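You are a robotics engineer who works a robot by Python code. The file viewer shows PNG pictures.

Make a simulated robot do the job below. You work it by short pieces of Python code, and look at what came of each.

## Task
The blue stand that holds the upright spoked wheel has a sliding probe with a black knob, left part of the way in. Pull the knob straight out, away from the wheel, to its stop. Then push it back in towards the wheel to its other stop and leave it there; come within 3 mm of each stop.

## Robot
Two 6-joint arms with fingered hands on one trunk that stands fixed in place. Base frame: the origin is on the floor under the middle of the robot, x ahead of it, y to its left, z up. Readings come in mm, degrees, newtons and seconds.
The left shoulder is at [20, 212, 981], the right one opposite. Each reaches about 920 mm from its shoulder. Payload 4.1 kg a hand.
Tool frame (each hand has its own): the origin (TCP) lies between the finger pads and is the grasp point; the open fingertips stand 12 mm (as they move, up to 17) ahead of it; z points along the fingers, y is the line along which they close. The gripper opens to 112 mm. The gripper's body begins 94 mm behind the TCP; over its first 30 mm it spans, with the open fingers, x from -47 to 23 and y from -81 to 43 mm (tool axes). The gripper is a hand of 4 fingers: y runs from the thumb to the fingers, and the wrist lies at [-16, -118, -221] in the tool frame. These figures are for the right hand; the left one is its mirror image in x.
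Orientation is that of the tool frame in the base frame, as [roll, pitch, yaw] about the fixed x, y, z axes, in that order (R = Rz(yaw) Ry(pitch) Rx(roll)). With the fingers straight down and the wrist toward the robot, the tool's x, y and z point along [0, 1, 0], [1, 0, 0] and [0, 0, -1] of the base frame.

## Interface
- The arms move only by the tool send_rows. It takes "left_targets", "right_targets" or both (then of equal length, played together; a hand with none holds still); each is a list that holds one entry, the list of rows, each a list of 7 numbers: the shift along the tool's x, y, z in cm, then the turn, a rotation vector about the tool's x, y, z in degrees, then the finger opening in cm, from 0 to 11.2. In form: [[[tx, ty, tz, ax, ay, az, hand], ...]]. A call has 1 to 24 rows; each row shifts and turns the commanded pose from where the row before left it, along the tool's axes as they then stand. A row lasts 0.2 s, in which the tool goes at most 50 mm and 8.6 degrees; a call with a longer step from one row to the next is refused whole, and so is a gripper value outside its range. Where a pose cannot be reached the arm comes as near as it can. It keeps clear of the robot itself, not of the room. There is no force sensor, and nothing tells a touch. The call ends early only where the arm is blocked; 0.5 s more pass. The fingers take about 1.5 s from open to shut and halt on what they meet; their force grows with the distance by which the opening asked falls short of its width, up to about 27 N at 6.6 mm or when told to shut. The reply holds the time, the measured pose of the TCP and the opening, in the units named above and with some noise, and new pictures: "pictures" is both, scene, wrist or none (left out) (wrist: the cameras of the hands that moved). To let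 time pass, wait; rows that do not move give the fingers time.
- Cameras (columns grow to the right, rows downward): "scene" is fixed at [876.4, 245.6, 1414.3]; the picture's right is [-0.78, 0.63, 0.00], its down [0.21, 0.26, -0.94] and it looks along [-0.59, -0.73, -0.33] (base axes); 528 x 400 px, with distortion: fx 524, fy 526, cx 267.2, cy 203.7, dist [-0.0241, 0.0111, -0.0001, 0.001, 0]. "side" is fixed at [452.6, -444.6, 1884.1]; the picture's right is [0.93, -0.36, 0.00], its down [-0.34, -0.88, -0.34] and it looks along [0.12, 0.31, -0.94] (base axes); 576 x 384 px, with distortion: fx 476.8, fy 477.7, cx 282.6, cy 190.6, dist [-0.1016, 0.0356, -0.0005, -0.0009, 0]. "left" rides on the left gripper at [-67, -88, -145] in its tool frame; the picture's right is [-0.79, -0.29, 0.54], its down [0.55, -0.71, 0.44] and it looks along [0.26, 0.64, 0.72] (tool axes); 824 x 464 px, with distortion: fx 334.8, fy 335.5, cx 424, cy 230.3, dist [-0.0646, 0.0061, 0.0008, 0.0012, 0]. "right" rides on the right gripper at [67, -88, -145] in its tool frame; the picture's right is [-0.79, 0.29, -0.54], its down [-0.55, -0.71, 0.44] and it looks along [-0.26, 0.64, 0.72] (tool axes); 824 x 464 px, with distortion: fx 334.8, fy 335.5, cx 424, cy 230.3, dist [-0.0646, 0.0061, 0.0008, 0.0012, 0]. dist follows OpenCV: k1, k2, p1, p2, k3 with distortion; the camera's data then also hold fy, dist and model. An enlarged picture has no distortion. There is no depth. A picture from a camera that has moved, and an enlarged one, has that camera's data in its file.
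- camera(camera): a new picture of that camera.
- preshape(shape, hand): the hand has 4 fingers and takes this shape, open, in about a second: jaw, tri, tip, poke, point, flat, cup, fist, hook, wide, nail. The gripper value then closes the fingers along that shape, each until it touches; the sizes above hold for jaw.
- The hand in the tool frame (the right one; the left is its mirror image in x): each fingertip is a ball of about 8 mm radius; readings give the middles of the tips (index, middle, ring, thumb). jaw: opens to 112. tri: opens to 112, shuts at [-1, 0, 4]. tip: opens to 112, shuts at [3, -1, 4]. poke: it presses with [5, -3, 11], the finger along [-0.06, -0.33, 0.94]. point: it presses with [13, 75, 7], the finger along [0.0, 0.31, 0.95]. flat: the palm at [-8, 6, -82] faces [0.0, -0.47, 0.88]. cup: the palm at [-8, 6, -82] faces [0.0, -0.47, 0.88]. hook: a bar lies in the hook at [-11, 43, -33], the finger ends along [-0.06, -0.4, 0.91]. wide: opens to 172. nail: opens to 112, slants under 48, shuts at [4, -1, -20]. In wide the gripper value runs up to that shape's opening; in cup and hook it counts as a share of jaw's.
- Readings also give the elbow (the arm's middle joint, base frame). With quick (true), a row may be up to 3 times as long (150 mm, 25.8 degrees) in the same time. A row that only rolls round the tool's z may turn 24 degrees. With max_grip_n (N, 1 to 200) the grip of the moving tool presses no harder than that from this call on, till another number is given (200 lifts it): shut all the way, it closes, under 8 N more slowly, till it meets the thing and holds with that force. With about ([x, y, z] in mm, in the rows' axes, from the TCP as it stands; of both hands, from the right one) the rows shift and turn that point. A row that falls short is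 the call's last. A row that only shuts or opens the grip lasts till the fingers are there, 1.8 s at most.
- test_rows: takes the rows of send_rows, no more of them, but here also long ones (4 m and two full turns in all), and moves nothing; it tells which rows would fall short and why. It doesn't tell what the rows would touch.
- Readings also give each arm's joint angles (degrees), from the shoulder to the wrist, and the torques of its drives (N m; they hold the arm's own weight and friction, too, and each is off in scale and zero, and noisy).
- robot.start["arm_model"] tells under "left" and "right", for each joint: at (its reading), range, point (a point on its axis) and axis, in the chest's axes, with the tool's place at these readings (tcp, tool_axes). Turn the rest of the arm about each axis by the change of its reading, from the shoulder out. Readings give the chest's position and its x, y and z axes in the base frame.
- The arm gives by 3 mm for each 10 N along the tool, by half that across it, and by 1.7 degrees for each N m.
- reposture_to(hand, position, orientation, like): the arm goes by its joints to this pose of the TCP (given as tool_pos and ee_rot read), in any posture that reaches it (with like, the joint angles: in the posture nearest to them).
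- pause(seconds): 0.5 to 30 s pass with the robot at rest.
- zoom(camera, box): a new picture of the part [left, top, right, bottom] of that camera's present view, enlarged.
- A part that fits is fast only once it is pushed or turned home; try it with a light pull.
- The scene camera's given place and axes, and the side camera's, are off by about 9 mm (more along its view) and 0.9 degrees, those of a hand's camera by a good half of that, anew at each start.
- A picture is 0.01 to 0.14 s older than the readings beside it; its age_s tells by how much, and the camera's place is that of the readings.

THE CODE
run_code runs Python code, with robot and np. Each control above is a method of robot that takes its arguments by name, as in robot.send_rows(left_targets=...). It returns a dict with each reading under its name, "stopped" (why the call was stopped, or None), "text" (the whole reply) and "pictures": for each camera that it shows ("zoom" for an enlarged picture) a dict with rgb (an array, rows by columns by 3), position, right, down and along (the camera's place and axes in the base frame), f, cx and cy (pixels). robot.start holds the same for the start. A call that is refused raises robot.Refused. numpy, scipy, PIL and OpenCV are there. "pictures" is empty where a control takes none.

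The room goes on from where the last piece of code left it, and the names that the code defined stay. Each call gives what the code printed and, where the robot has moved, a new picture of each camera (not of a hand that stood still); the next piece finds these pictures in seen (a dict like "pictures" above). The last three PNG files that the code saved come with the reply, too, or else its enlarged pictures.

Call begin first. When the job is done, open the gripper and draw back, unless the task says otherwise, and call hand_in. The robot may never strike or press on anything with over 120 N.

Request:
begin()

```text
The code runs in /workdir/runs/start0.
time: 0.0
left_tool_pos: [390.1, -48.9, 1196.9]
left_ee_rot: [180.0, 0.0, 63.2]
left_finger_gap: 111.3
left_shape: jaw
left_fingertips: [[-12.4, 62.8, 3.6], [10.7, 63.9, 3.6], [34.3, 63.8, 0.6], [0.3, -64.7, 2.6]]
left_joint angles: [-57.9, 15.8, 0.0, 88.7, -31.8, 61.9, 37.2]
left_joint torques: [-2.58, -8.3, 0.24, -8.08, -0.88, -1.03, -0.01]
left_elbow: [90.5, 221.1, 1346.4]
right_tool_pos: [326.2, -372.1, 1233.4]
right_ee_rot: [179.9, -0.1, 63.2]
right_finger_gap: 111.4
right_shape: jaw
right_fingertips: [[12.6, 62.5, 4.1], [-11.4, 63.9, 3.9], [-34.0, 63.7, 0.6], [-0.1, -64.0, 1.9]]
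right_joint angles: [-26.4, -16.7, 0.0, 98.8, -46.2, 81.2, 47.4]
right_joint torques: [-1.45, 0.69, -0.07, -5.9, -1.42, -0.71, 0.09]
right_elbow: [-44.7, -368.1, 1316.1]
chest position: [1.3, -0.3, 980.7]
chest axes: [[1.0, 0.0, 0.0], [0.0, 1.0, 0.0], [0.0, 0.0, 1.0]]
at 0 s; pictures: scene, right, left, side
```

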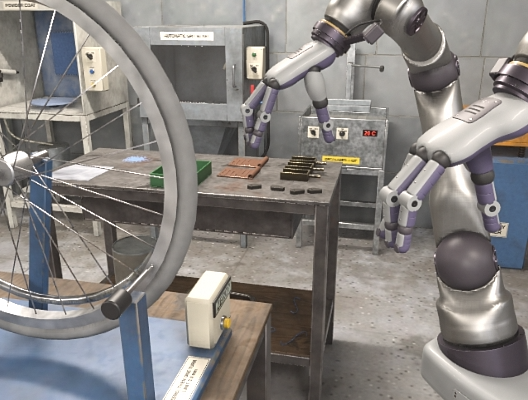

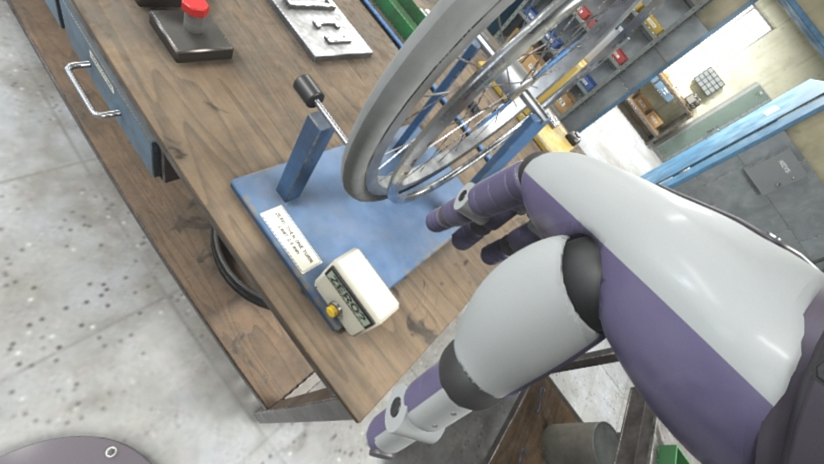

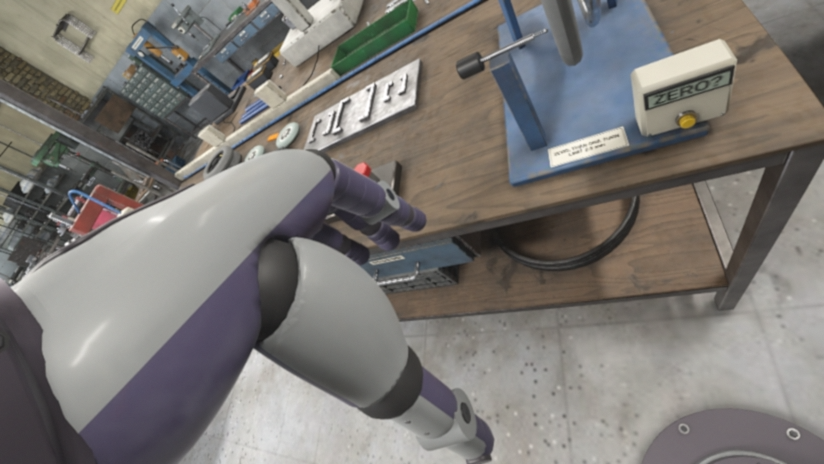

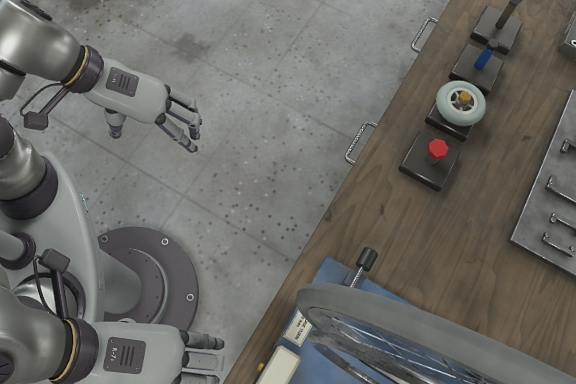

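```python
import pickle
from PIL import Image
print(robot.start.keys())
print(robot.start['arm_model'])
Z={}
for cam,box in [('scene',[85,245,175,335]),('side',[325,230,405,310]),('left',[440,10,570,110]),('right',[270,55,380,165])]:
    r=robot.zoom(camera=cam,box=box)
    p=r['pictures']['zoom']; Z[cam]=p
    print(cam,{k:(v if k!='rgb' else v.shape) for k,v in p.items()})
    Image.fromarray(p['rgb']).save(f'z_{cam}.png')
```

```text
dict_keys(['stopped', 'text', 'time', 'left_tool_pos', 'left_ee_rot', 'left_finger_gap', 'left_shape', 'left_fingertips', 'left_joint angles', 'left_joint torques', 'left_elbow', 'right_tool_pos', 'right_ee_rot', 'right_finger_gap', 'right_shape', 'right_fingertips', 'right_joint angles', 'right_joint torques', 'right_elbow', 'chest position', 'chest axes', 'pictures', 'arm_model'])
{'left': {'at': [-57.94, 15.84, 0.0, 88.65, -31.83, 61.88, 37.16], 'range': [[-129.0, 129.0], [-84.0, 118.0], [0.0, 0.0], [2.0, 147.0], [-164.0, 164.0], [-115.0, 115.0], [-172.0, 172.0]], 'point': [[20.0, 156.6, -151.4], [20.0, 211.9, 0.0], [36.2, 224.5, 109.8], [92.5, 222.6, 366.7], [143.5, 150.5, 406.6], [291.1, 17.8, 438.2], [328.7, -1.2, 382.2]], 'axis': [[0.0, 0.3429, 0.9394], [0.8475, 0.4987, -0.182], [0.0, 0.0, 0.0], [0.8475, 0.4987, -0.182], [-0.514, 0.8566, -0.0463], [0.7901, 0.4937, 0.3634], [-0.5369, 0.2713, 0.7988]], 'slides': [False, False, False, False, False, False, False], 'tcp': [389.1, -50.2, 216.8], 'tool_axes': [[0.4509, 0.8926, 0.0], [0.8926, -0.4509, -0.0003], [-0.0003, 0.0001, -1.0]]}, 'right': {'at': [-26.44, -16.67, 0.0, 98.75, -46.15, 81.23, 47.43], 'range': [[-129.0, 129.0], [-84.0, 118.0], [0.0, 0.0], [2.0, 147.0], [-164.0, 164.0], [-115.0, 115.0], [-172.0, 172.0]], 'point': [[20.0, -156.6, -151.4], [20.0, -211.9, 0.0], [-8.7, -262.0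, 95.6], [-44.4, -367.9, 333.8], [30.8, -349.3, 392.0], [213.9, -333.6, 473.3], [251.5, -352.6, 417.4]], 'axis': [[0.0, 0.3429, -0.9394], [-0.4452, 0.8411, 0.307], [0.0, 0.0, 0.0], [-0.4452, 0.8411, 0.307], [0.8869, 0.367, 0.2805], [-0.2195, 0.8692, -0.4431], [0.537, -0.2716, -0.7987]], 'slides': [False, False, False, False, False, False, False], 'tcp': [326.8, -372.2, 251.9], 'tool_axes': [[0.4513, 0.8924, 0.0], [0.8924, -0.4513, -0.0001], [-0.0001, 0.0, -1.0]]}}
scene {'position': array([ 876.4,  245.6, 1414.3]), 'right': array([-0.7796,  0.6263,  0.    ]), 'down': array([ 0.2097,  0.261 , -0.9423]), 'along': array([-0.5901, -0.7346, -0.3348]), 'f': 2317.1, 'cx': 873.2, 'cy': -182.2, 'age_s': 0.103, 'rgb': (399, 528, 3)}
side {'position': array([ 452.6, -444.6, 1884.1]), 'right': array([ 0.9342, -0.3567,  0.    ]), 'down': array([-0.336 , -0.8802, -0.3352]), 'along': array([ 0.1195,  0.3131, -0.9422]), 'f': 2247.1, 'cx': -104.9, 'cy': -185.8, 'age_s': 0.126, 'rgb': (384, 576, 3)}
left {'position': array([ 278.7,  -70.6, 1341.6]), 'right': array([-0.6117, -0.5789, -0.5392]), 'down': array([-0.3843,  0.8132, -0.4371]), 'along': array([ 0.6915, -0.0602, -0.7199]), 'f': 1423.4, 'cx': 54.8, 'cy': 975.0, 'age_s': 0.113, 'rgb': (460, 824, 3)}
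right {'position': array([ 278.3, -272.8, 1377.1]), 'right': array([-0.1024, -0.8364,  0.5385]), 'down': array([-0.8838, -0.1719, -0.435 ]), 'along': array([ 0.4565, -0.5206, -0.7216]), 'f': 1329.3, 'cx': 816.6, 'cy': 719.5, 'age_s': 0.127, 'rgb': (460, 824, 3)}
at 0 s; pictures: z_side.png, z_left.png, z_right.png
```

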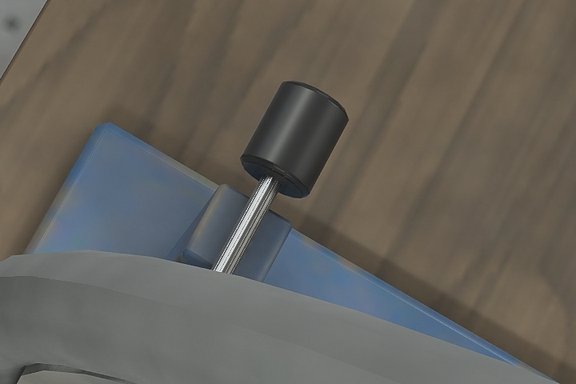

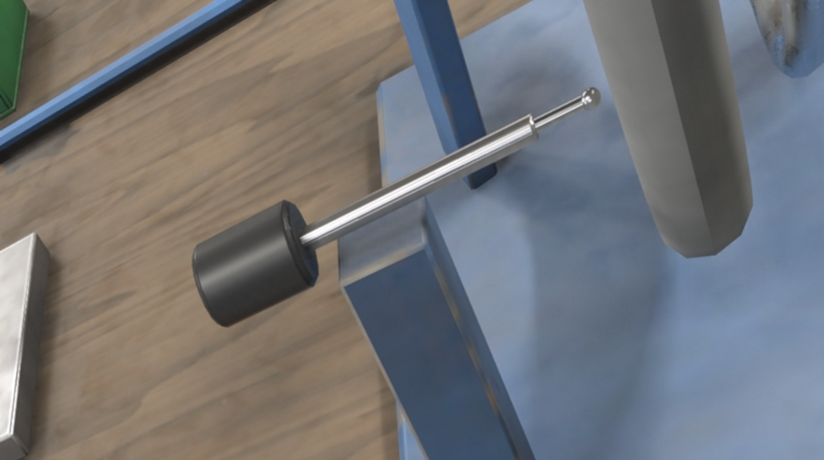

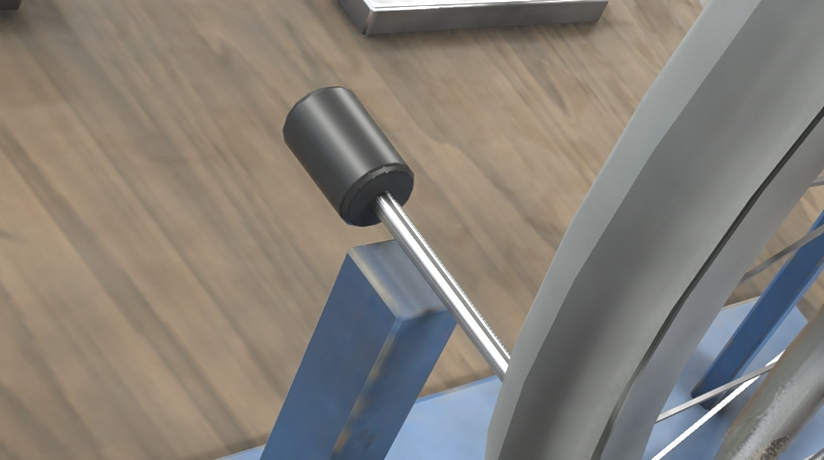

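View /workdir/runs/start0/z_scene.png

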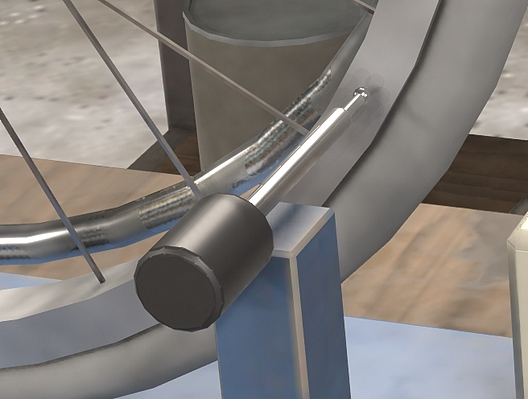

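```python
def ray(p,u,v):
    d=np.array(p['along'])+(u-p['cx'])/p['f']*np.array(p['right'])+(v-p['cy'])/p['f']*np.array(p['down'])
    return np.array(p['position'],float),d/np.linalg.norm(d)
def tri(obs):
    A=np.zeros((3,3));b=np.zeros(3);rs=[ray(*o) for o in obs]
    for o,d in rs:
        M=np.eye(3)-np.outer(d,d);A+=M;b+=M@o
    X=np.linalg.solve(A,b)
    return X,[round(float(np.linalg.norm(np.cross(X-o,d))),1) for o,d in rs]
def proj(p,X):
    v=np.array(X)-np.array(p['position']);z=v@np.array(p['along'])
    return np.array([p['cx']+p['f']*(v@np.array(p['right']))/z,p['cy']+p['f']*(v@np.array(p['down']))/z])
np.set_printoptions(precision=2,suppress=True)
print('inner',tri([(Z['side'],271,180),(Z['left'],303,241),(Z['right'],381,198)]))
print('inner LR',tri([(Z['left'],303,241),(Z['right'],381,198)]))
print('outer',tri([(Z['side'],314,103),(Z['left'],212,286),(Z['right'],316,113),(Z['scene'],177,290)]))
print('outer LR',tri([(Z['left'],212,286),(Z['right'],316,113)]))
print('ball',tri([(Z['left'],591,97),(Z['scene'],360,94)]))
print('post corner (near robot, knob side)',tri([(Z['left'],342,287),(Z['right'],349,250),(Z['scene'],293,255)]))
print('post corner (near robot, wheel side)',tri([(Z['left'],426,246),(Z['right'],399,319),(Z['scene'],334,209)]))
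# line direction from planes
def plane(p,a,b):
    o,d1=ray(p,*a);o,d2=ray(p,*b);n=np.cross(d1,d2);return n/np.linalg.norm(n)
ns=[plane(Z['side'],(271,180),(223,270)),plane(Z['left'],(303,241),(591,97)),plane(Z['right'],(381,198),(503,367)),plane(Z['scene'],(177,290),(360,94))]
print(np.linalg.svd(np.array(ns)))
for n in ns:
    d=np.cross(n,[0,0,1]);d/=np.linalg.norm(d);print(d,np.degrees(np.arctan2(d[1],d[0])))
```

```text
inner (array([ 640.39, -349.  , 1063.22]), [7.3, 8.6, 1.4])
inner LR (array([ 655.67, -352.45, 1053.8 ]), [3.6, 3.6])
outer (array([ 667.51, -328.29, 1064.07]), [8.0, 7.9, 1.3, 2.8])
outer LR (array([ 679.94, -328.88, 1056.52]), [3.1, 3.1])
ball (array([ 573.88, -401.19, 1067.99]), [2.6, 2.6])
post corner (near robot, knob side) (array([ 628.12, -341.52, 1053.14]), [5.3, 4.7, 3.3])
post corner (near robot, wheel side) (array([ 605.75, -359.  , 1053.39]), [5.1, 4.7, 3.3])
SVDResult(U=array([[-0.44,  0.84,  0.04, -0.31],
       [-0.5 , -0.51,  0.09, -0.69],
       [-0.53, -0.1 , -0.76,  0.36],
       [-0.53, -0.11,  0.64,  0.54]]), S=array([1.88, 0.67, 0.02]), Vh=array([[ 0.49, -0.62,  0.61],
       [-0.38,  0.47,  0.79],
       [-0.78, -0.62, -0.01]]))
[ 0.78  0.62 -0.  ] 38.664867149980466
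[ 0.78  0.62 -0.  ] 38.340472264239175
[ 0.8  0.6 -0. ] 37.09049466218227
[ 0.77  0.64 -0.  ] 39.43242562005345
at 0 s; pictures: none, as the robot has not moved
```

```python
import cv2
a=np.radians(38.5);U=np.array([np.cos(a),np.sin(a),0]);W=np.array([np.sin(a),-np.cos(a),0]);V=np.array([0,0,1.])
def uw(X):X=np.array(X,float);return np.array([X@U,X@W,X[2]])
def xyz(q):return q[0]*U+q[1]*W+q[2]*V
S=robot.start['pictures']
print({k:(v if k!='rgb' else v.shape) for k,v in S['scene'].items()})
DIST={'scene':(524,526,267.2,203.7,[-0.0241,0.0111,-0.0001,0.001,0]),'side':(476.8,477.7,282.6,190.6,[-0.1016,0.0356,-0.0005,-0.0009,0]),'left':(334.8,335.5,424,230.3,[-0.0646,0.0061,0.0008,0.0012,0])}
DIST['right']=DIST['left']
def und(cam,p,u,v):
    fx,fy,cx,cy,d=DIST[cam]
    n=cv2.undistortPoints(np.array([[[u,v]]],float),np.array([[fx,0,cx],[0,fy,cy],[0,0,1]]),np.array(d))[0,0]
    return (p,p['cx']+p['f']*n[0],p['cy']+p['f']*n[1])
def hit(ob,n,c):
    o,d=ray(*ob);t=(c-o@n)/(d@n);return o+t*d
print('ball',uw([573.88,-401.19,1068]),'inner',uw([645,-349,1060]),'outer',uw([670,-328,1060]))
for px in [(198,180),(190,120),(160,50),(115,0),(180,270),(130,325),(70,340),(0,328)]:
    print(px,uw(hit(und('scene',S['scene'],*px),U,180)))
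print('base corner',[uw(tri([und('left',S['left'],513,180),und('right',S['right'],232,181),und('side',S['side'],326,257)])[0])])
print('yellow',uw(tri([und('left',S['left'],686,120),und('right',S['right'],332,311),und('scene',S['scene'],227,322)])[0]))
print('red',uw(tri([und('right',S['right'],195,5),und('side',S['side'],438,148)])[0]))
for cam,box in [('scene',[0,0,300,400]),('left',[420,0,824,230]),('right',[200,0,600,350])]:
    r=robot.zoom(camera=cam,box=box)
    Image.fromarray(r['pictures']['zoom']['rgb']).save(f'y_{cam}.png')
```

```text
{'position': array([ 876.4,  245.6, 1414.3]), 'right': array([-0.78,  0.63,  0.  ]), 'down': array([ 0.21,  0.26, -0.94]), 'along': array([-0.59, -0.73, -0.33]), 'f': 524.0, 'cx': 267.2, 'cy': 203.7, 'fy': 526.0, 'dist': array([-0.02,  0.01, -0.  ,  0.  ,  0.  ]), 'model': 'radial', 'age_s': 0.103, 'rgb': (400, 528, 3)}
ball [ 199.38  671.22 1068.  ] inner [ 287.52  674.65 1060.  ] outer [ 320.16  673.78 1060.  ]
(198, 180) [ 180.    600.79 1201.46]
(190, 120) [ 180.    608.31 1284.71]
(160, 50) [ 180.    645.17 1374.51]
(115, 0) [ 180.    703.19 1435.87]
(180, 270) [ 180.    635.96 1058.95]
(130, 325) [180.   728.08 950.74]
(70, 340) [180.   842.76 905.01]
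(0, 328) [180.   979.09 908.31]
base corner [array([314.19, 602.09, 865.94])]
yellow [ 55.59 601.76 893.84]
red [636.38 702.14 924.1 ]
at 0 s; pictures: y_scene.png, y_left.png, y_right.png
```

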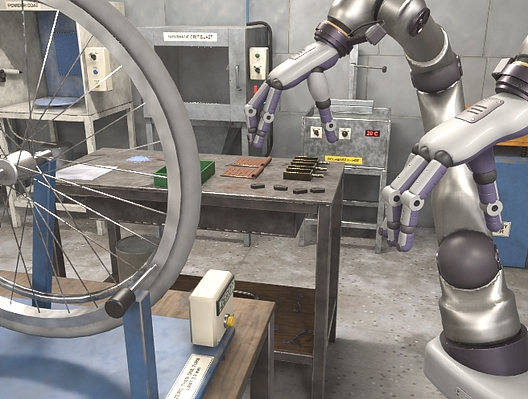

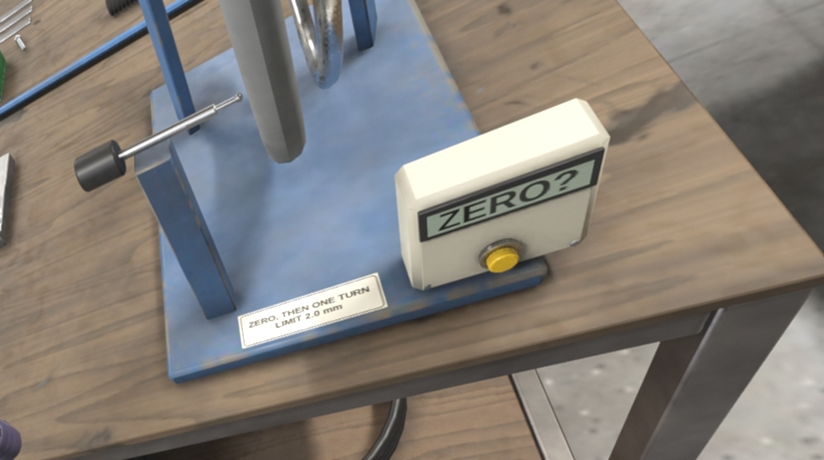

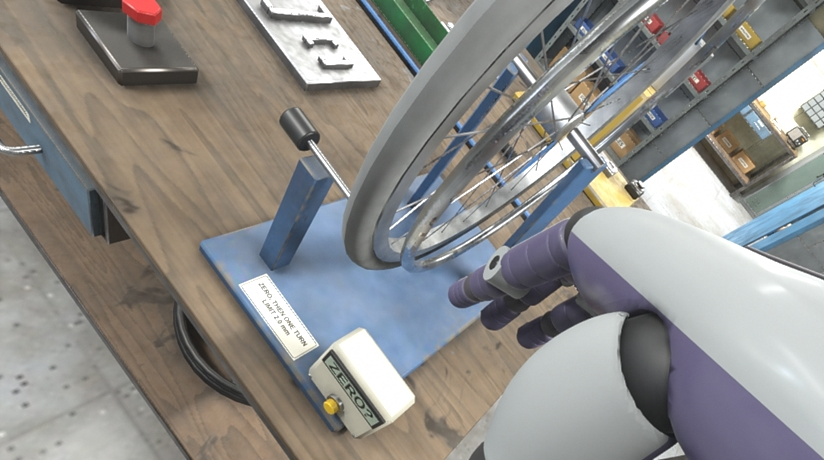

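```python
from scipy.spatial.transform import Rotation as Rot
last=robot.start
def pose(h,r=None):
    r=r or last
    return np.array(r[h+'_tool_pos'],float),Rot.from_euler('xyz',r[h+'_ee_rot'],degrees=True).as_matrix()
def mkrows(p0,R0,p1,R1,g,step=30,ang=6):
    rv=Rot.from_matrix(R0.T@R1).as_rotvec()
    n=int(max(1,np.ceil(np.linalg.norm(p1-p0)/step),np.ceil(np.degrees(np.linalg.norm(rv))/ang)))
    rows=[];R=R0.copy()
    for i in range(n):
        d=R.T@(p1-p0)/n/10
        rows.append([*map(float,d),*map(float,np.degrees(rv)/n),g]);R=R@Rot.from_rotvec(rv/n).as_matrix()
    return rows
def show(r,h):
    p,R=pose(h,r);print(h,'t',r['time'],'stopped',r['stopped'],'uwz',uw(p),'rot',r[h+'_ee_rot'],'gap',r[h+'_finger_gap'],'elbow',uw(r[h+'_elbow']),'q',r[h+'_joint angles'],'tau',r[h+'_joint torques'])
def send(h,rows,**k):
    global last
    for i in range(0,len(rows),24):
        last=robot.send_rows(**{h+'_targets':[rows[i:i+24]]},**k)
        if last['stopped']:print(last['text']);break
    show(last,h);return last
def go(h,q,R1,g,step=30,ang=6,**k):
    p0,R0=pose(h);return send(h,mkrows(p0,R0,xyz(q),R1,g,step,ang),**k)
def Rt(t,yaw=0):
    t=np.radians(t);y=np.cos(t)*W+np.sin(t)*V;z=np.sin(t)*W-np.cos(t)*V
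    return Rot.from_euler('z',yaw,degrees=True).as_matrix()@np.column_stack([U,y,z])
def test(h,wps,g=11.2):
    p0,R0=pose(h);rows=[]
    for q,R1 in wps:
        rows+=mkrows(p0,R0,xyz(q),R1,g,150,25);p0,R0=xyz(q),R1
    print(robot.test_rows(**{h+'_targets':[rows]})['text'])
show(last,'left');show(last,'right')
test('left',[([480,200,1180],pose('left')[1])])
for t in (15,30,45):
    print(t);test('right',[([60,440,1220],Rt(t)),([310,460,1200],Rt(t)),([310,620,1150],Rt(t)),([304,674,1060],Rt(t)),([360,674,1060],Rt(t)),([280,674,1060],Rt(t))])
```

```text
left t 0.0 stopped None uwz [ 274.85  281.11 1196.9 ] rot [180.0, 0.0, 63.2] gap 111.3 elbow [ 208.46 -116.7  1346.4 ] q [-57.9, 15.8, 0.0, 88.7, -31.8, 61.9, 37.2] tau [-2.58, -8.3, 0.24, -8.08, -0.88, -1.03, -0.01]
right t 0.0 stopped None uwz [  23.65  494.27 1233.4 ] rot [179.9, -0.1, 63.2] gap 111.4 elbow [-264.13  260.25 1316.1 ] q [-26.4, -16.7, 0.0, 98.8, -46.2, 81.2, 47.4] tau [-1.45, 0.69, -0.07, -5.9, -1.42, -0.71, 0.09]
every row is in reach
left fingertips at the last pose, as now bent (base frame): [[550.0, 102.0, 1176.0], [561.0, 122.0, 1176.0], [572.0, 142.0, 1180.0], [442.0, 170.0, 1178.0]]
15
right hand would fall short: row 3, 4, 5, 6, 7 (row 3: the arm would meet the other arm; short by 38.0 mm and 0.0 degrees; another posture of the arm reaches the last pose)
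right fingertips at the last pose, as now bent (base frame): [[687.0, -395.0, 1071.0], [669.0, -410.0, 1071.0], [651.0, -423.0, 1075.0], [601.0, -306.0, 1040.0]]
30
right hand would fall short: row 3, 4, 5, 6, 7, 8, 9 (row 3: the arm would meet the other arm; short by 58.0 mm and 0.0 degrees; another posture of the arm reaches the last pose)
right fingertips at the last pose, as now bent (base frame): [[684.0, -391.0, 1086.0], [666.0, -406.0, 1087.0], [647.0, -418.0, 1090.0], [605.0, -311.0, 1025.0]]
45
right hand would fall short: row 5, 6, 7, 8, 9, 10 (row 5: the arm would meet the other arm; short by 98.0 mm and 0.0 degrees; another posture of the arm reaches the last pose)
right fingertips at the last pose, as now bent (base frame): [[678.0, -383.0, 1100.0], [660.0, -398.0, 1101.0], [640.0, -410.0, 1104.0], [611.0, -319.0, 1012.0]]
at 0 s; pictures: scene, side
```

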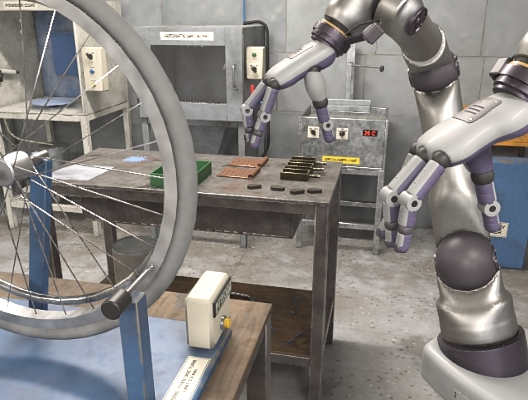

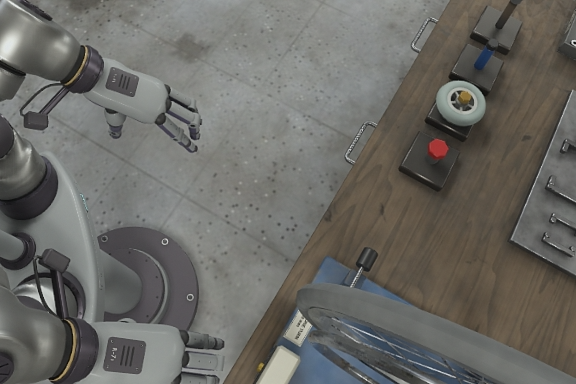

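```python
test('left',[([530,170,1150],pose('left')[1])])
go('left',[530,170,1150],pose('left')[1],11.2)
for t in (15,30,45):
    print(t);test('right',[([60,440,1220],Rt(t)),([310,460,1200],Rt(t)),([310,620,1150],Rt(t)),([304,674,1060],Rt(t)),([360,674,1060],Rt(t)),([280,674,1060],Rt(t))])
```

```text
every row is in reach
left fingertips at the last pose, as now bent (base frame): [[570.0, 156.0, 1146.0], [582.0, 177.0, 1146.0], [592.0, 197.0, 1150.0], [462.0, 224.0, 1148.0]]
left t 2.5 stopped None uwz [ 527.47  170.27 1148.8 ] rot [180.0, 0.1, 63.1] gap 111.3 elbow [ 287.72 -146.93 1327.4 ] q [-20.5, 13.6, 0.0, 80.4, -14.2, 56.3, -7.4] tau [-4.04, -10.28, 0.24, -7.59, -0.54, -1.3, 0.03]
15
every row is in reach
right fingertips at the last pose, as now bent (base frame): [[687.0, -395.0, 1071.0], [669.0, -410.0, 1071.0], [651.0, -423.0, 1075.0], [601.0, -306.0, 1040.0]]
30
every row is in reach
right fingertips at the last pose, as now bent (base frame): [[684.0, -391.0, 1086.0], [666.0, -406.0, 1087.0], [647.0, -418.0, 1090.0], [605.0, -311.0, 1025.0]]
45
every row is in reach
right fingertips at the last pose, as now bent (base frame): [[678.0, -383.0, 1100.0], [660.0, -398.0, 1101.0], [640.0, -410.0, 1104.0], [611.0, -319.0, 1012.0]]
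at 2 s; pictures: scene, left, side
```

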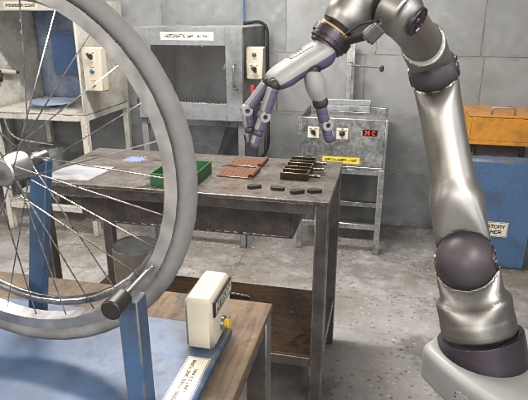

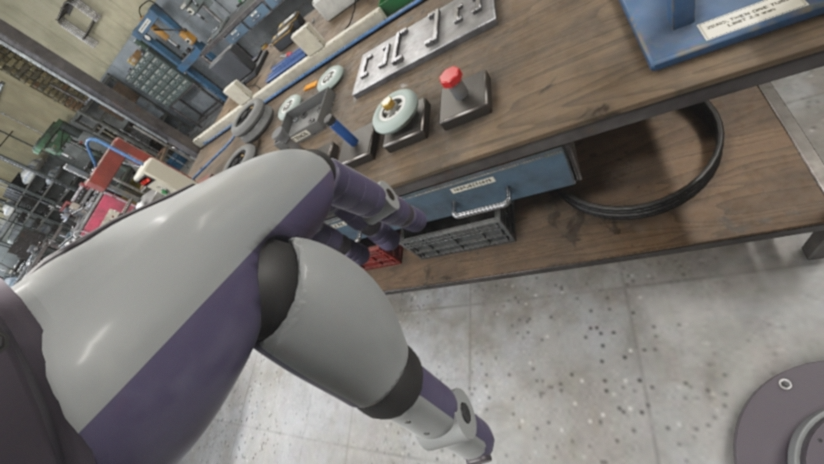

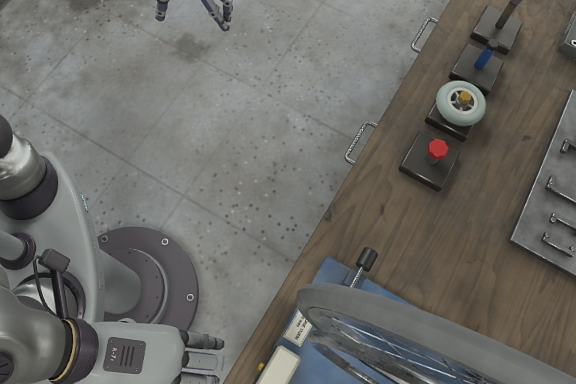

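```python
go('right',[60,440,1220],Rt(30),11.2)
go('right',[310,450,1200],Rt(30),11.2)
last=robot.preshape(shape='tri',hand='right');print(last['text'])
go('right',[320,560,1180],Rt(30),7.0)
print(last['right_fingertips'])
```

```text
right t 4.3 stopped None uwz [  59.76  440.84 1219.6 ] rot [149.7, 0.0, 38.5] gap 111.5 elbow [-244.91  287.81 1312.8 ] q [-53.8, -13.7, 0.0, 131.1, -75.3, 103.1, 107.8] tau [-0.96, 1.84, -0.03, -6.45, -1.62, 0.31, 0.06]
right t 6.6 stopped None uwz [ 312.54  450.11 1198.5 ] rot [150.4, 0.4, 38.2] gap 111.5 elbow [  -2.85  255.46 1326.  ] q [-42.8, 24.8, 0.0, 96.9, -79.8, 92.9, 109.7] tau [-4.43, -11.24, -0.06, -6.05, -1.74, 0.41, 0.11]
time: 7.5
left_tool_pos: [521.3, 194.5, 1150.4]
left_ee_rot: [180.0, 0.0, 63.2]
left_finger_gap: 111.3
left_shape: jaw
left_fingertips: [[-12.4, 62.8, 3.6], [10.7, 63.9, 3.6], [34.3, 63.8, 0.6], [0.3, -64.7, 2.6]]
left_joint angles: [-20.6, 13.7, 0.0, 80.4, -14.4, 56.3, -7.3]
left_joint torques: [-3.8, -10.43, 0.17, -7.94, -0.51, -1.26, -0.01]
left_elbow: [133.7, 292.4, 1328.9]
right_tool_pos: [524.5, -157.8, 1198.7]
right_ee_rot: [150.2, 0.4, 38.4]
right_finger_gap: 111.6
right_shape: tri
right_fingertips: [[12.6, 62.5, 4.1], [-11.4, 63.9, 3.9], [-27.8, -19.1, -39.3], [-0.1, -64.0, 1.9]]
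right_joint angles: [-42.8, 24.6, 0.0, 97.2, -79.9, 92.8, 109.9]
right_joint torques: [-4.67, -10.85, -0.13, -6.35, -1.64, 0.47, 0.09]
right_elbow: [157.2, -201.7, 1326.0]
chest position: [1.3, -0.3, 980.7]
chest axes: [[1.0, 0.0, 0.0], [0.0, 1.0, 0.0], [0.0, 0.0, 1.0]]
right t 8.8 stopped None uwz [ 318.05  559.01 1179.9 ] rot [150.3, 0.0, 38.5] gap 72.6 elbow [  10.1   301.03 1313.4 ] q [-28.9, 26.3, 0.0, 92.4, -86.6, 80.9, 105.7] tau [-6.17, -13.17, -0.12, -6.46, -1.67, 0.42, 0.13]
[[9.8, 42.8, 3.5], [-11.9, 42.6, 3.4], [-27.2, -21.8, -45.4], [0.4, -46.1, 3.4]]
at 9 s; pictures: scene, right, side
```

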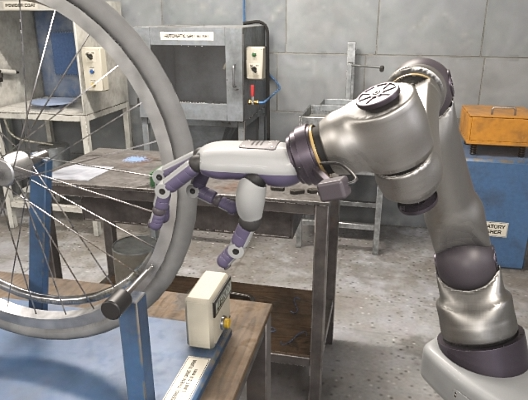

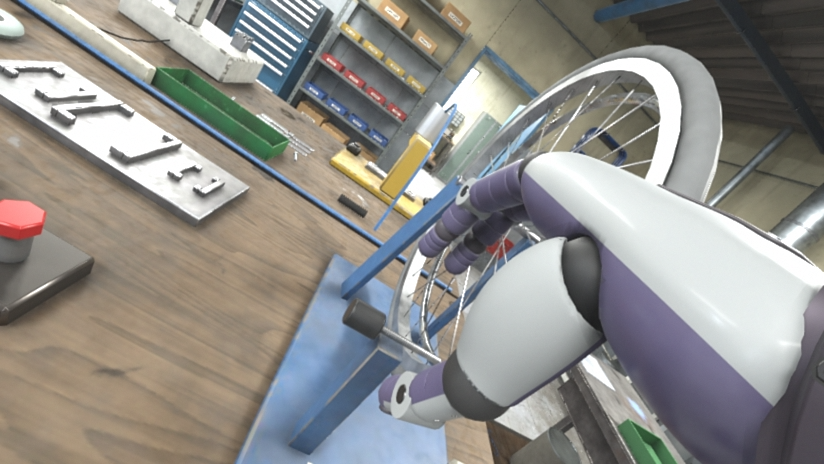

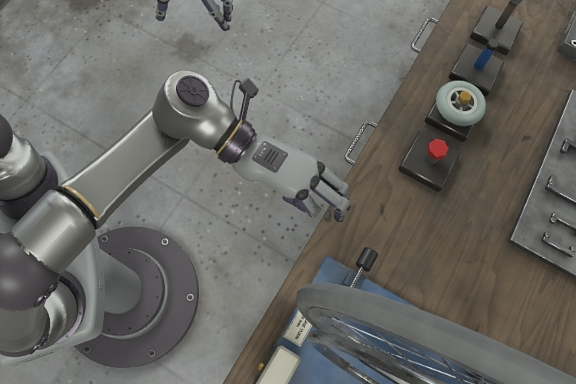

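```python
def zoomat(cam,X,half,name,p=None):
    p=p or robot.camera(camera=cam)['pictures'][cam]
    fx,fy,cx,cy,d=DIST[cam]
    v=np.array(X)-p['position'];c=np.array([v@p['right'],v@p['down'],v@p['along']])
    px=cv2.projectPoints(c[None],np.zeros(3),np.zeros(3),np.array([[fx,0,cx],[0,fy,cy],[0,0,1]]),np.array(d))[0][0,0]
    H,Wd=p['rgb'].shape[:2];hv=half*H/Wd
    box=[int(max(0,px[0]-half)),int(max(0,px[1]-hv)),int(min(Wd,px[0]+half)),int(min(H,px[1]+hv))]
    r=robot.zoom(camera=cam,box=box);z=r['pictures']['zoom'];Z[name]=z
    Image.fromarray(z['rgb']).save(name+'.png');return z
K=xyz([290,674,1060])
zoomat('right',K,90,'a1')
go('right',[330,640,1150],Rt(30),7.0)
zoomat('right',K,110,'a2')
go('right',[390,640,1080],Rt(30),7.0)
zoomat('right',K,110,'a3')
```

```text
right t 9.9 stopped None uwz [ 330.86  640.25 1148.4 ] rot [149.9, -0.2, 38.5] gap 69.8 elbow [  29.72  337.08 1287.  ] q [-19.1, 31.6, 0.0, 85.5, -91.2, 72.5, 104.1] tau [-6.47, -15.04, -0.12, -6.54, -1.57, 0.25, 0.13]
right t 11.0 stopped None uwz [ 389.35  640.78 1082.8 ] rot [149.8, -0.3, 38.5] gap 69.8 elbow [  85.44  345.75 1244.5 ] q [-18.4, 42.5, 0.0, 80.1, -93.4, 72.2, 110.0] tau [-8.0, -17.89, -0.15, -6.35, -1.5, 0.42, 0.13]
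at 11 s; pictures: scene, right, side, a1.png, a2.png, a3.png
```

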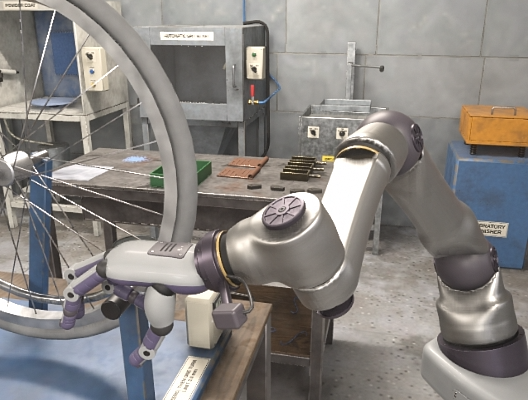

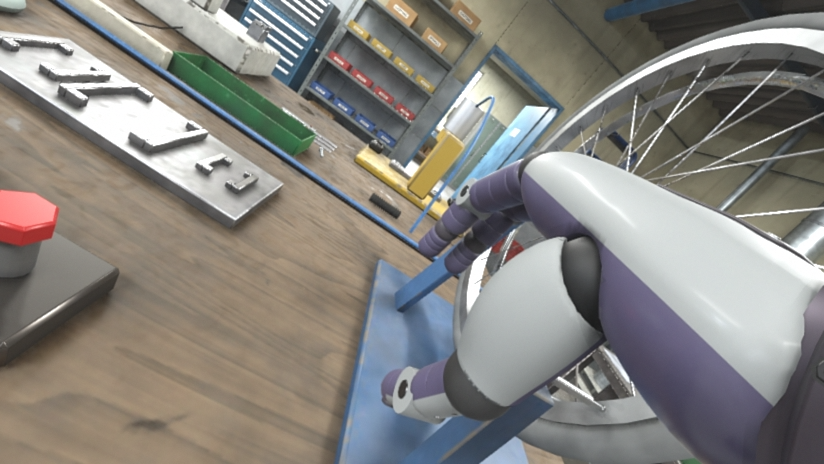

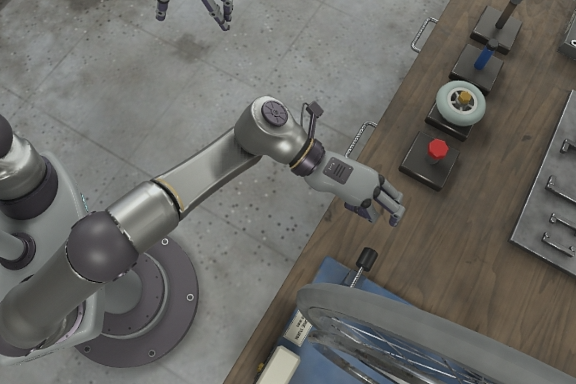

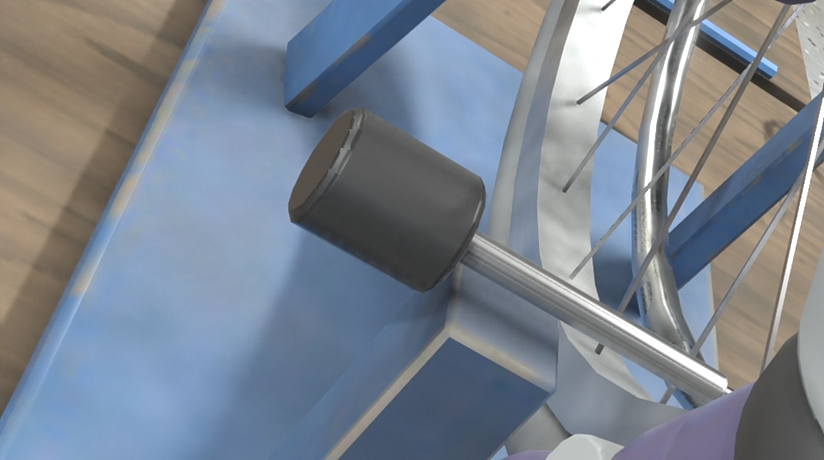

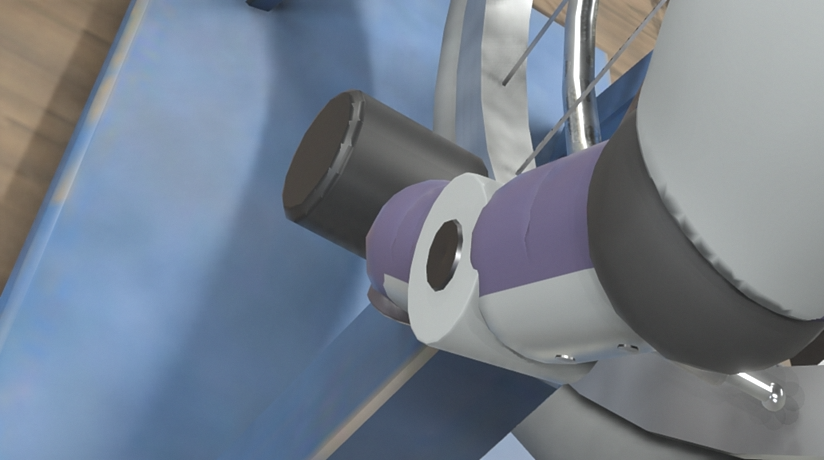

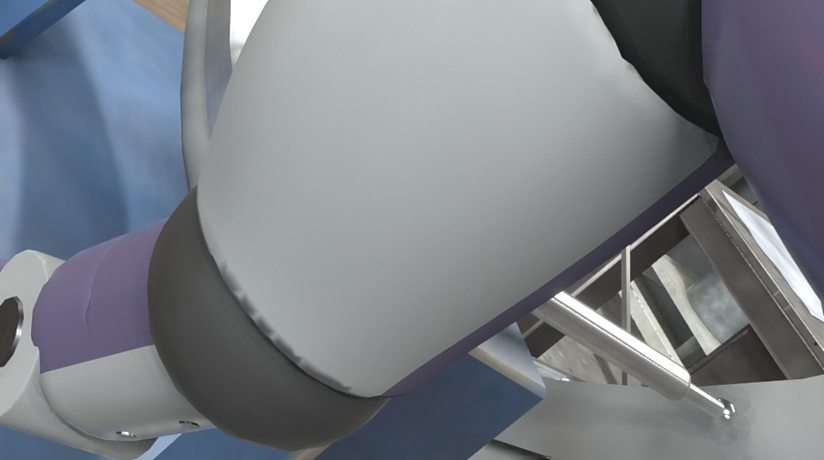

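```python
def T(name,obs):
    X,e=tri([(Z[k],u,v) for k,u,v in obs]);print(name,uw(X),e);return uw(X)
T('outer',[('a1',320,164),('a2',316,154),('right',316,113)])
T('outer12',[('a1',320,164),('a2',316,154)])
T('ball',[('a2',773,398),('a3',724,409)])
T('post knob',[('a1',447,333),('right',349,250)])
T('post knob',[('a1',447,333),('a3',470,354),('right',349,250)])
T('post wheel',[('a1',553,392),('a3',545,398),('right',399,319)])
go('right',[380,590,1130],Rt(30),7.0)
go('right',[310,600,1090],Rt(30),7.0)
zoomat('right',K,110,'a4')
go('right',[305,644,1112],Rt(30),7.0)
zoomat('right',K,110,'a5')
```

```text
outer [ 317.89  672.24 1063.33] [0.7, 1.1, 0.6]
outer12 [ 314.81  681.38 1056.1 ] [0.3, 0.3]
ball [ 192.62  673.33 1063.67] [0.1, 0.1]
post knob [ 274.7   658.37 1051.35] [0.3, 0.3]
post knob [ 273.84  656.02 1053.42] [1.9, 1.5, 0.8]
post wheel [ 246.62  658.32 1051.37] [0.4, 0.5, 0.7]
right t 12.1 stopped None uwz [ 379.93  588.69 1129.5 ] rot [150.2, 0.2, 38.6] gap 69.8 elbow [  74.1   312.45 1273.3 ] q [-25.0, 38.2, 0.0, 81.9, -89.0, 77.7, 106.7] tau [-7.08, -16.45, -0.15, -6.53, -1.46, 0.45, 0.06]
right t 13.1 stopped None uwz [ 311.07  600.87 1089.6 ] rot [149.9, 0.0, 38.8] gap 69.8 elbow [  10.1   327.86 1296.5 ] q [-19.9, 28.2, 0.0, 104.1, -95.5, 73.9, 119.6] tau [-6.18, -13.34, -0.11, -6.76, -1.25, 0.78, 0.05]
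right t 14.0 stopped None uwz [ 304.79  644.43 1111.5 ] rot [150.1, 0.3, 38.1] gap 69.9 elbow [  12.64  343.3  1290.5 ] q [-16.1, 28.6, 0.0, 96.4, -95.2, 70.7, 112.3] tau [-6.54, -14.76, -0.05, -6.44, -1.47, 0.61, 0.15]
at 14 s; pictures: scene, right, side, a4.png, a5.png
```

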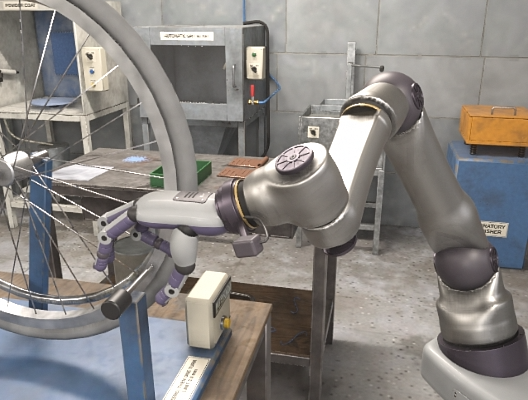

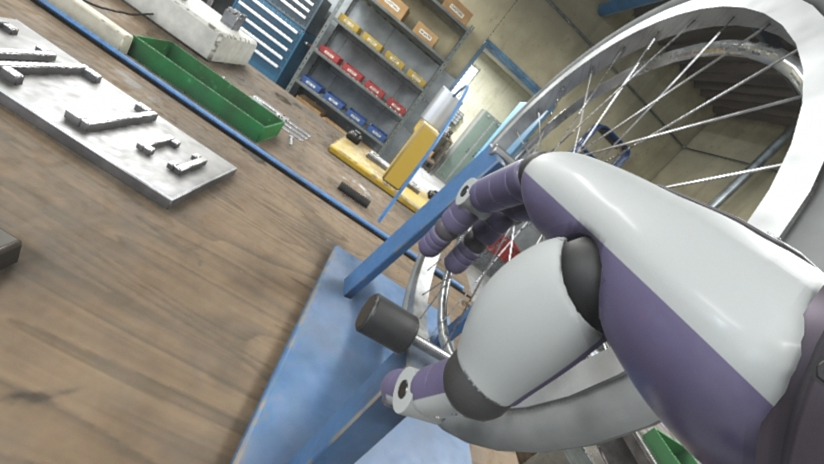

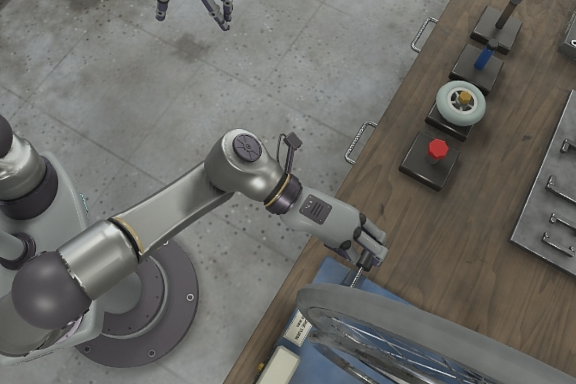

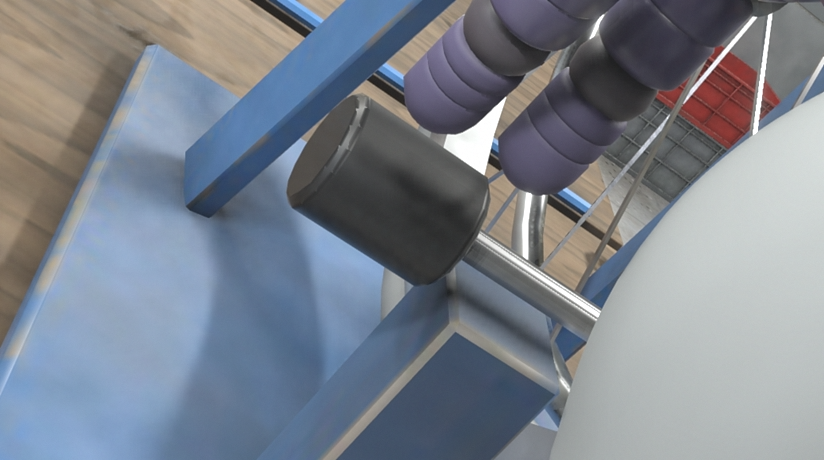

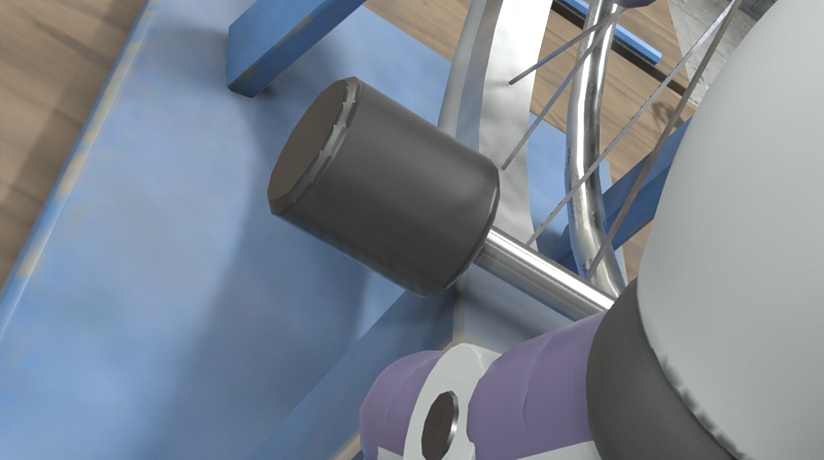

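```python
O=T('outer',[('a1',320,164),('a2',316,154),('a4',322,150),('a5',307,143),('right',316,113)])
T('outer',[('a1',320,164),('a2',316,154),('a4',322,150),('a5',307,143)])
T('post knob',[('a1',447,333),('a4',453,328),('right',349,250)])
T('post wheel',[('a1',553,392),('a3',545,398),('a4',558,394),('right',399,319)])
from PIL import ImageDraw
def draw(name,pts,out):
    im=Image.fromarray(Z[name]['rgb']).copy();d=ImageDraw.Draw(im)
    for X,c in pts:
        u,v=proj(Z[name],X);d.ellipse([u-1.5,v-1.5,u+1.5,v+1.5],fill=c)
    im.save(out)
def cyl(O,L=32,r=13):
    return [(xyz(O+np.array([-l,r*np.cos(t),r*np.sin(t)])),'red') for l in (0,L) for t in np.linspace(0,6.283,30)]+[(xyz(O+np.array([-l,0,0])),'yellow') for l in np.arange(0,130,5)]
draw('a5',cyl(O),'o5.png')
draw('right',cyl(O),'o0.png')
p,R=pose('right')
z=zoomat('right',p,220,'b')
pts=[]
for f in last['right_fingertips']:
    c=p+R@np.array(f);d=c-z['position'];d/=np.linalg.norm(d);e1=np.cross(d,V);e1/=np.linalg.norm(e1);e2=np.cross(d,e1)
    pts+=[(c+8*(np.cos(t)*e1+np.sin(t)*e2),'lime') for t in np.linspace(0,6.28,20)]
draw('b',pts,'b.png')
```

```text
outer [ 317.71  672.   1064.03] [0.9, 1.1, 0.6, 0.8, 0.9]
outer [ 317.39  673.24 1063.42] [1.1, 0.8, 0.6, 0.6]
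post knob [ 274.72  658.29 1052.12] [0.3, 1.0, 0.9]
post wheel [ 246.6   658.28 1051.89] [0.1, 0.6, 1.1, 1.0]
at 14 s; pictures: o5.png, o0.png, b.png
```

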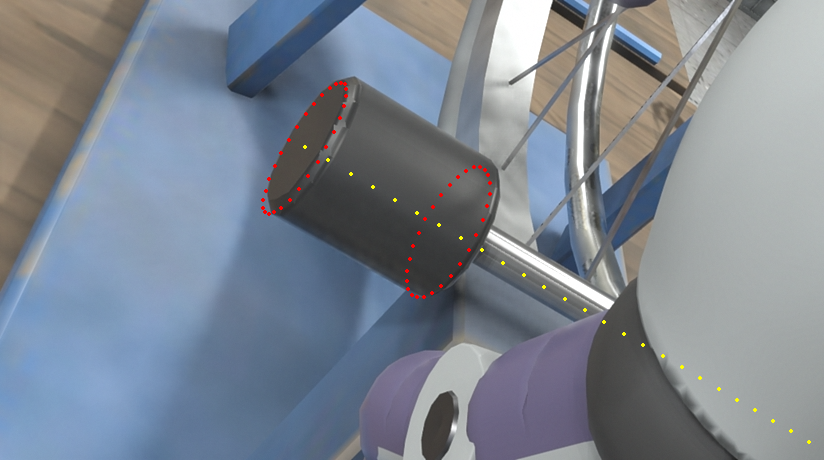

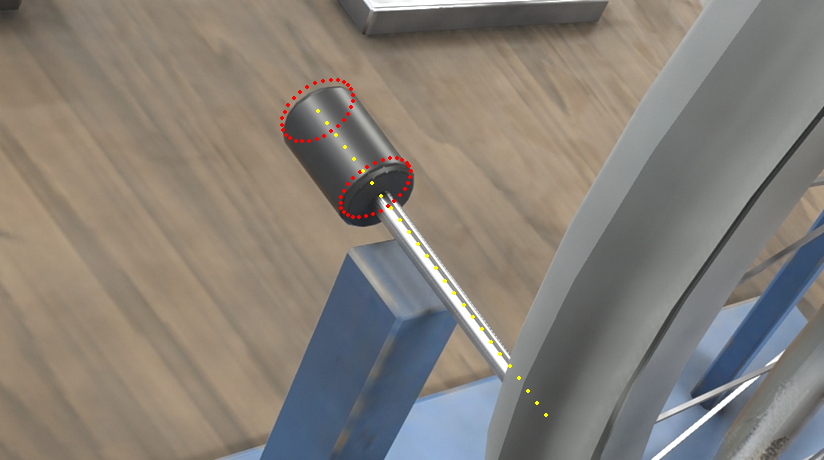

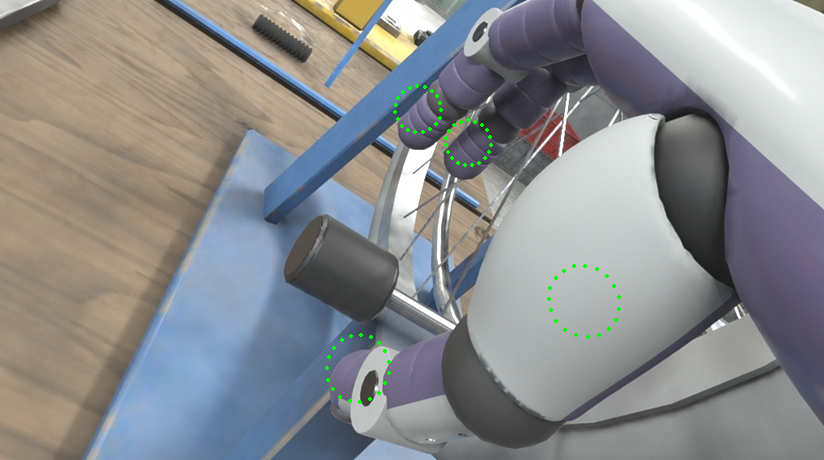

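```python
R30=Rt(30)
G=np.array([304,673.5,1066.])
zt=uw(R30[:,2])
go('right',G-25*zt,R30,7.0,step=15)
go('right',G-1*zt,R30,7.0,step=10)
zoomat('scene',xyz(G),60,'c_scene');zoomat('side',xyz(G),55,'c_side');zoomat('right',xyz(G),170,'c_right')
print(last['right_fingertips'])
```

```text
right t 14.8 stopped None uwz [ 304.43  660.63 1087.8 ] rot [150.1, -0.3, 38.7] gap 69.9 elbow [  11.08  353.94 1284.1 ] q [-12.9, 29.6, 0.0, 98.1, -98.5, 67.9, 115.8] tau [-6.54, -15.28, -0.12, -6.42, -1.34, 0.53, 0.12]
right t 15.9 stopped None uwz [ 302.8   673.77 1067.8 ] rot [149.8, 0.3, 38.6] gap 69.9 elbow [  14.13  366.97 1277.9 ] q [-10.5, 31.1, 0.0, 98.8, -101.0, 66.6, 117.9] tau [-6.29, -15.09, -0.1, -6.7, -1.21, 0.57, 0.05]
[[10.3, 42.6, 4.0], [-11.9, 42.6, 3.4], [-27.0, -21.0, -45.2], [0.4, -43.3, 3.4]]
at 16 s; pictures: scene, right, side, c_scene.png, c_side.png, c_right.png
```

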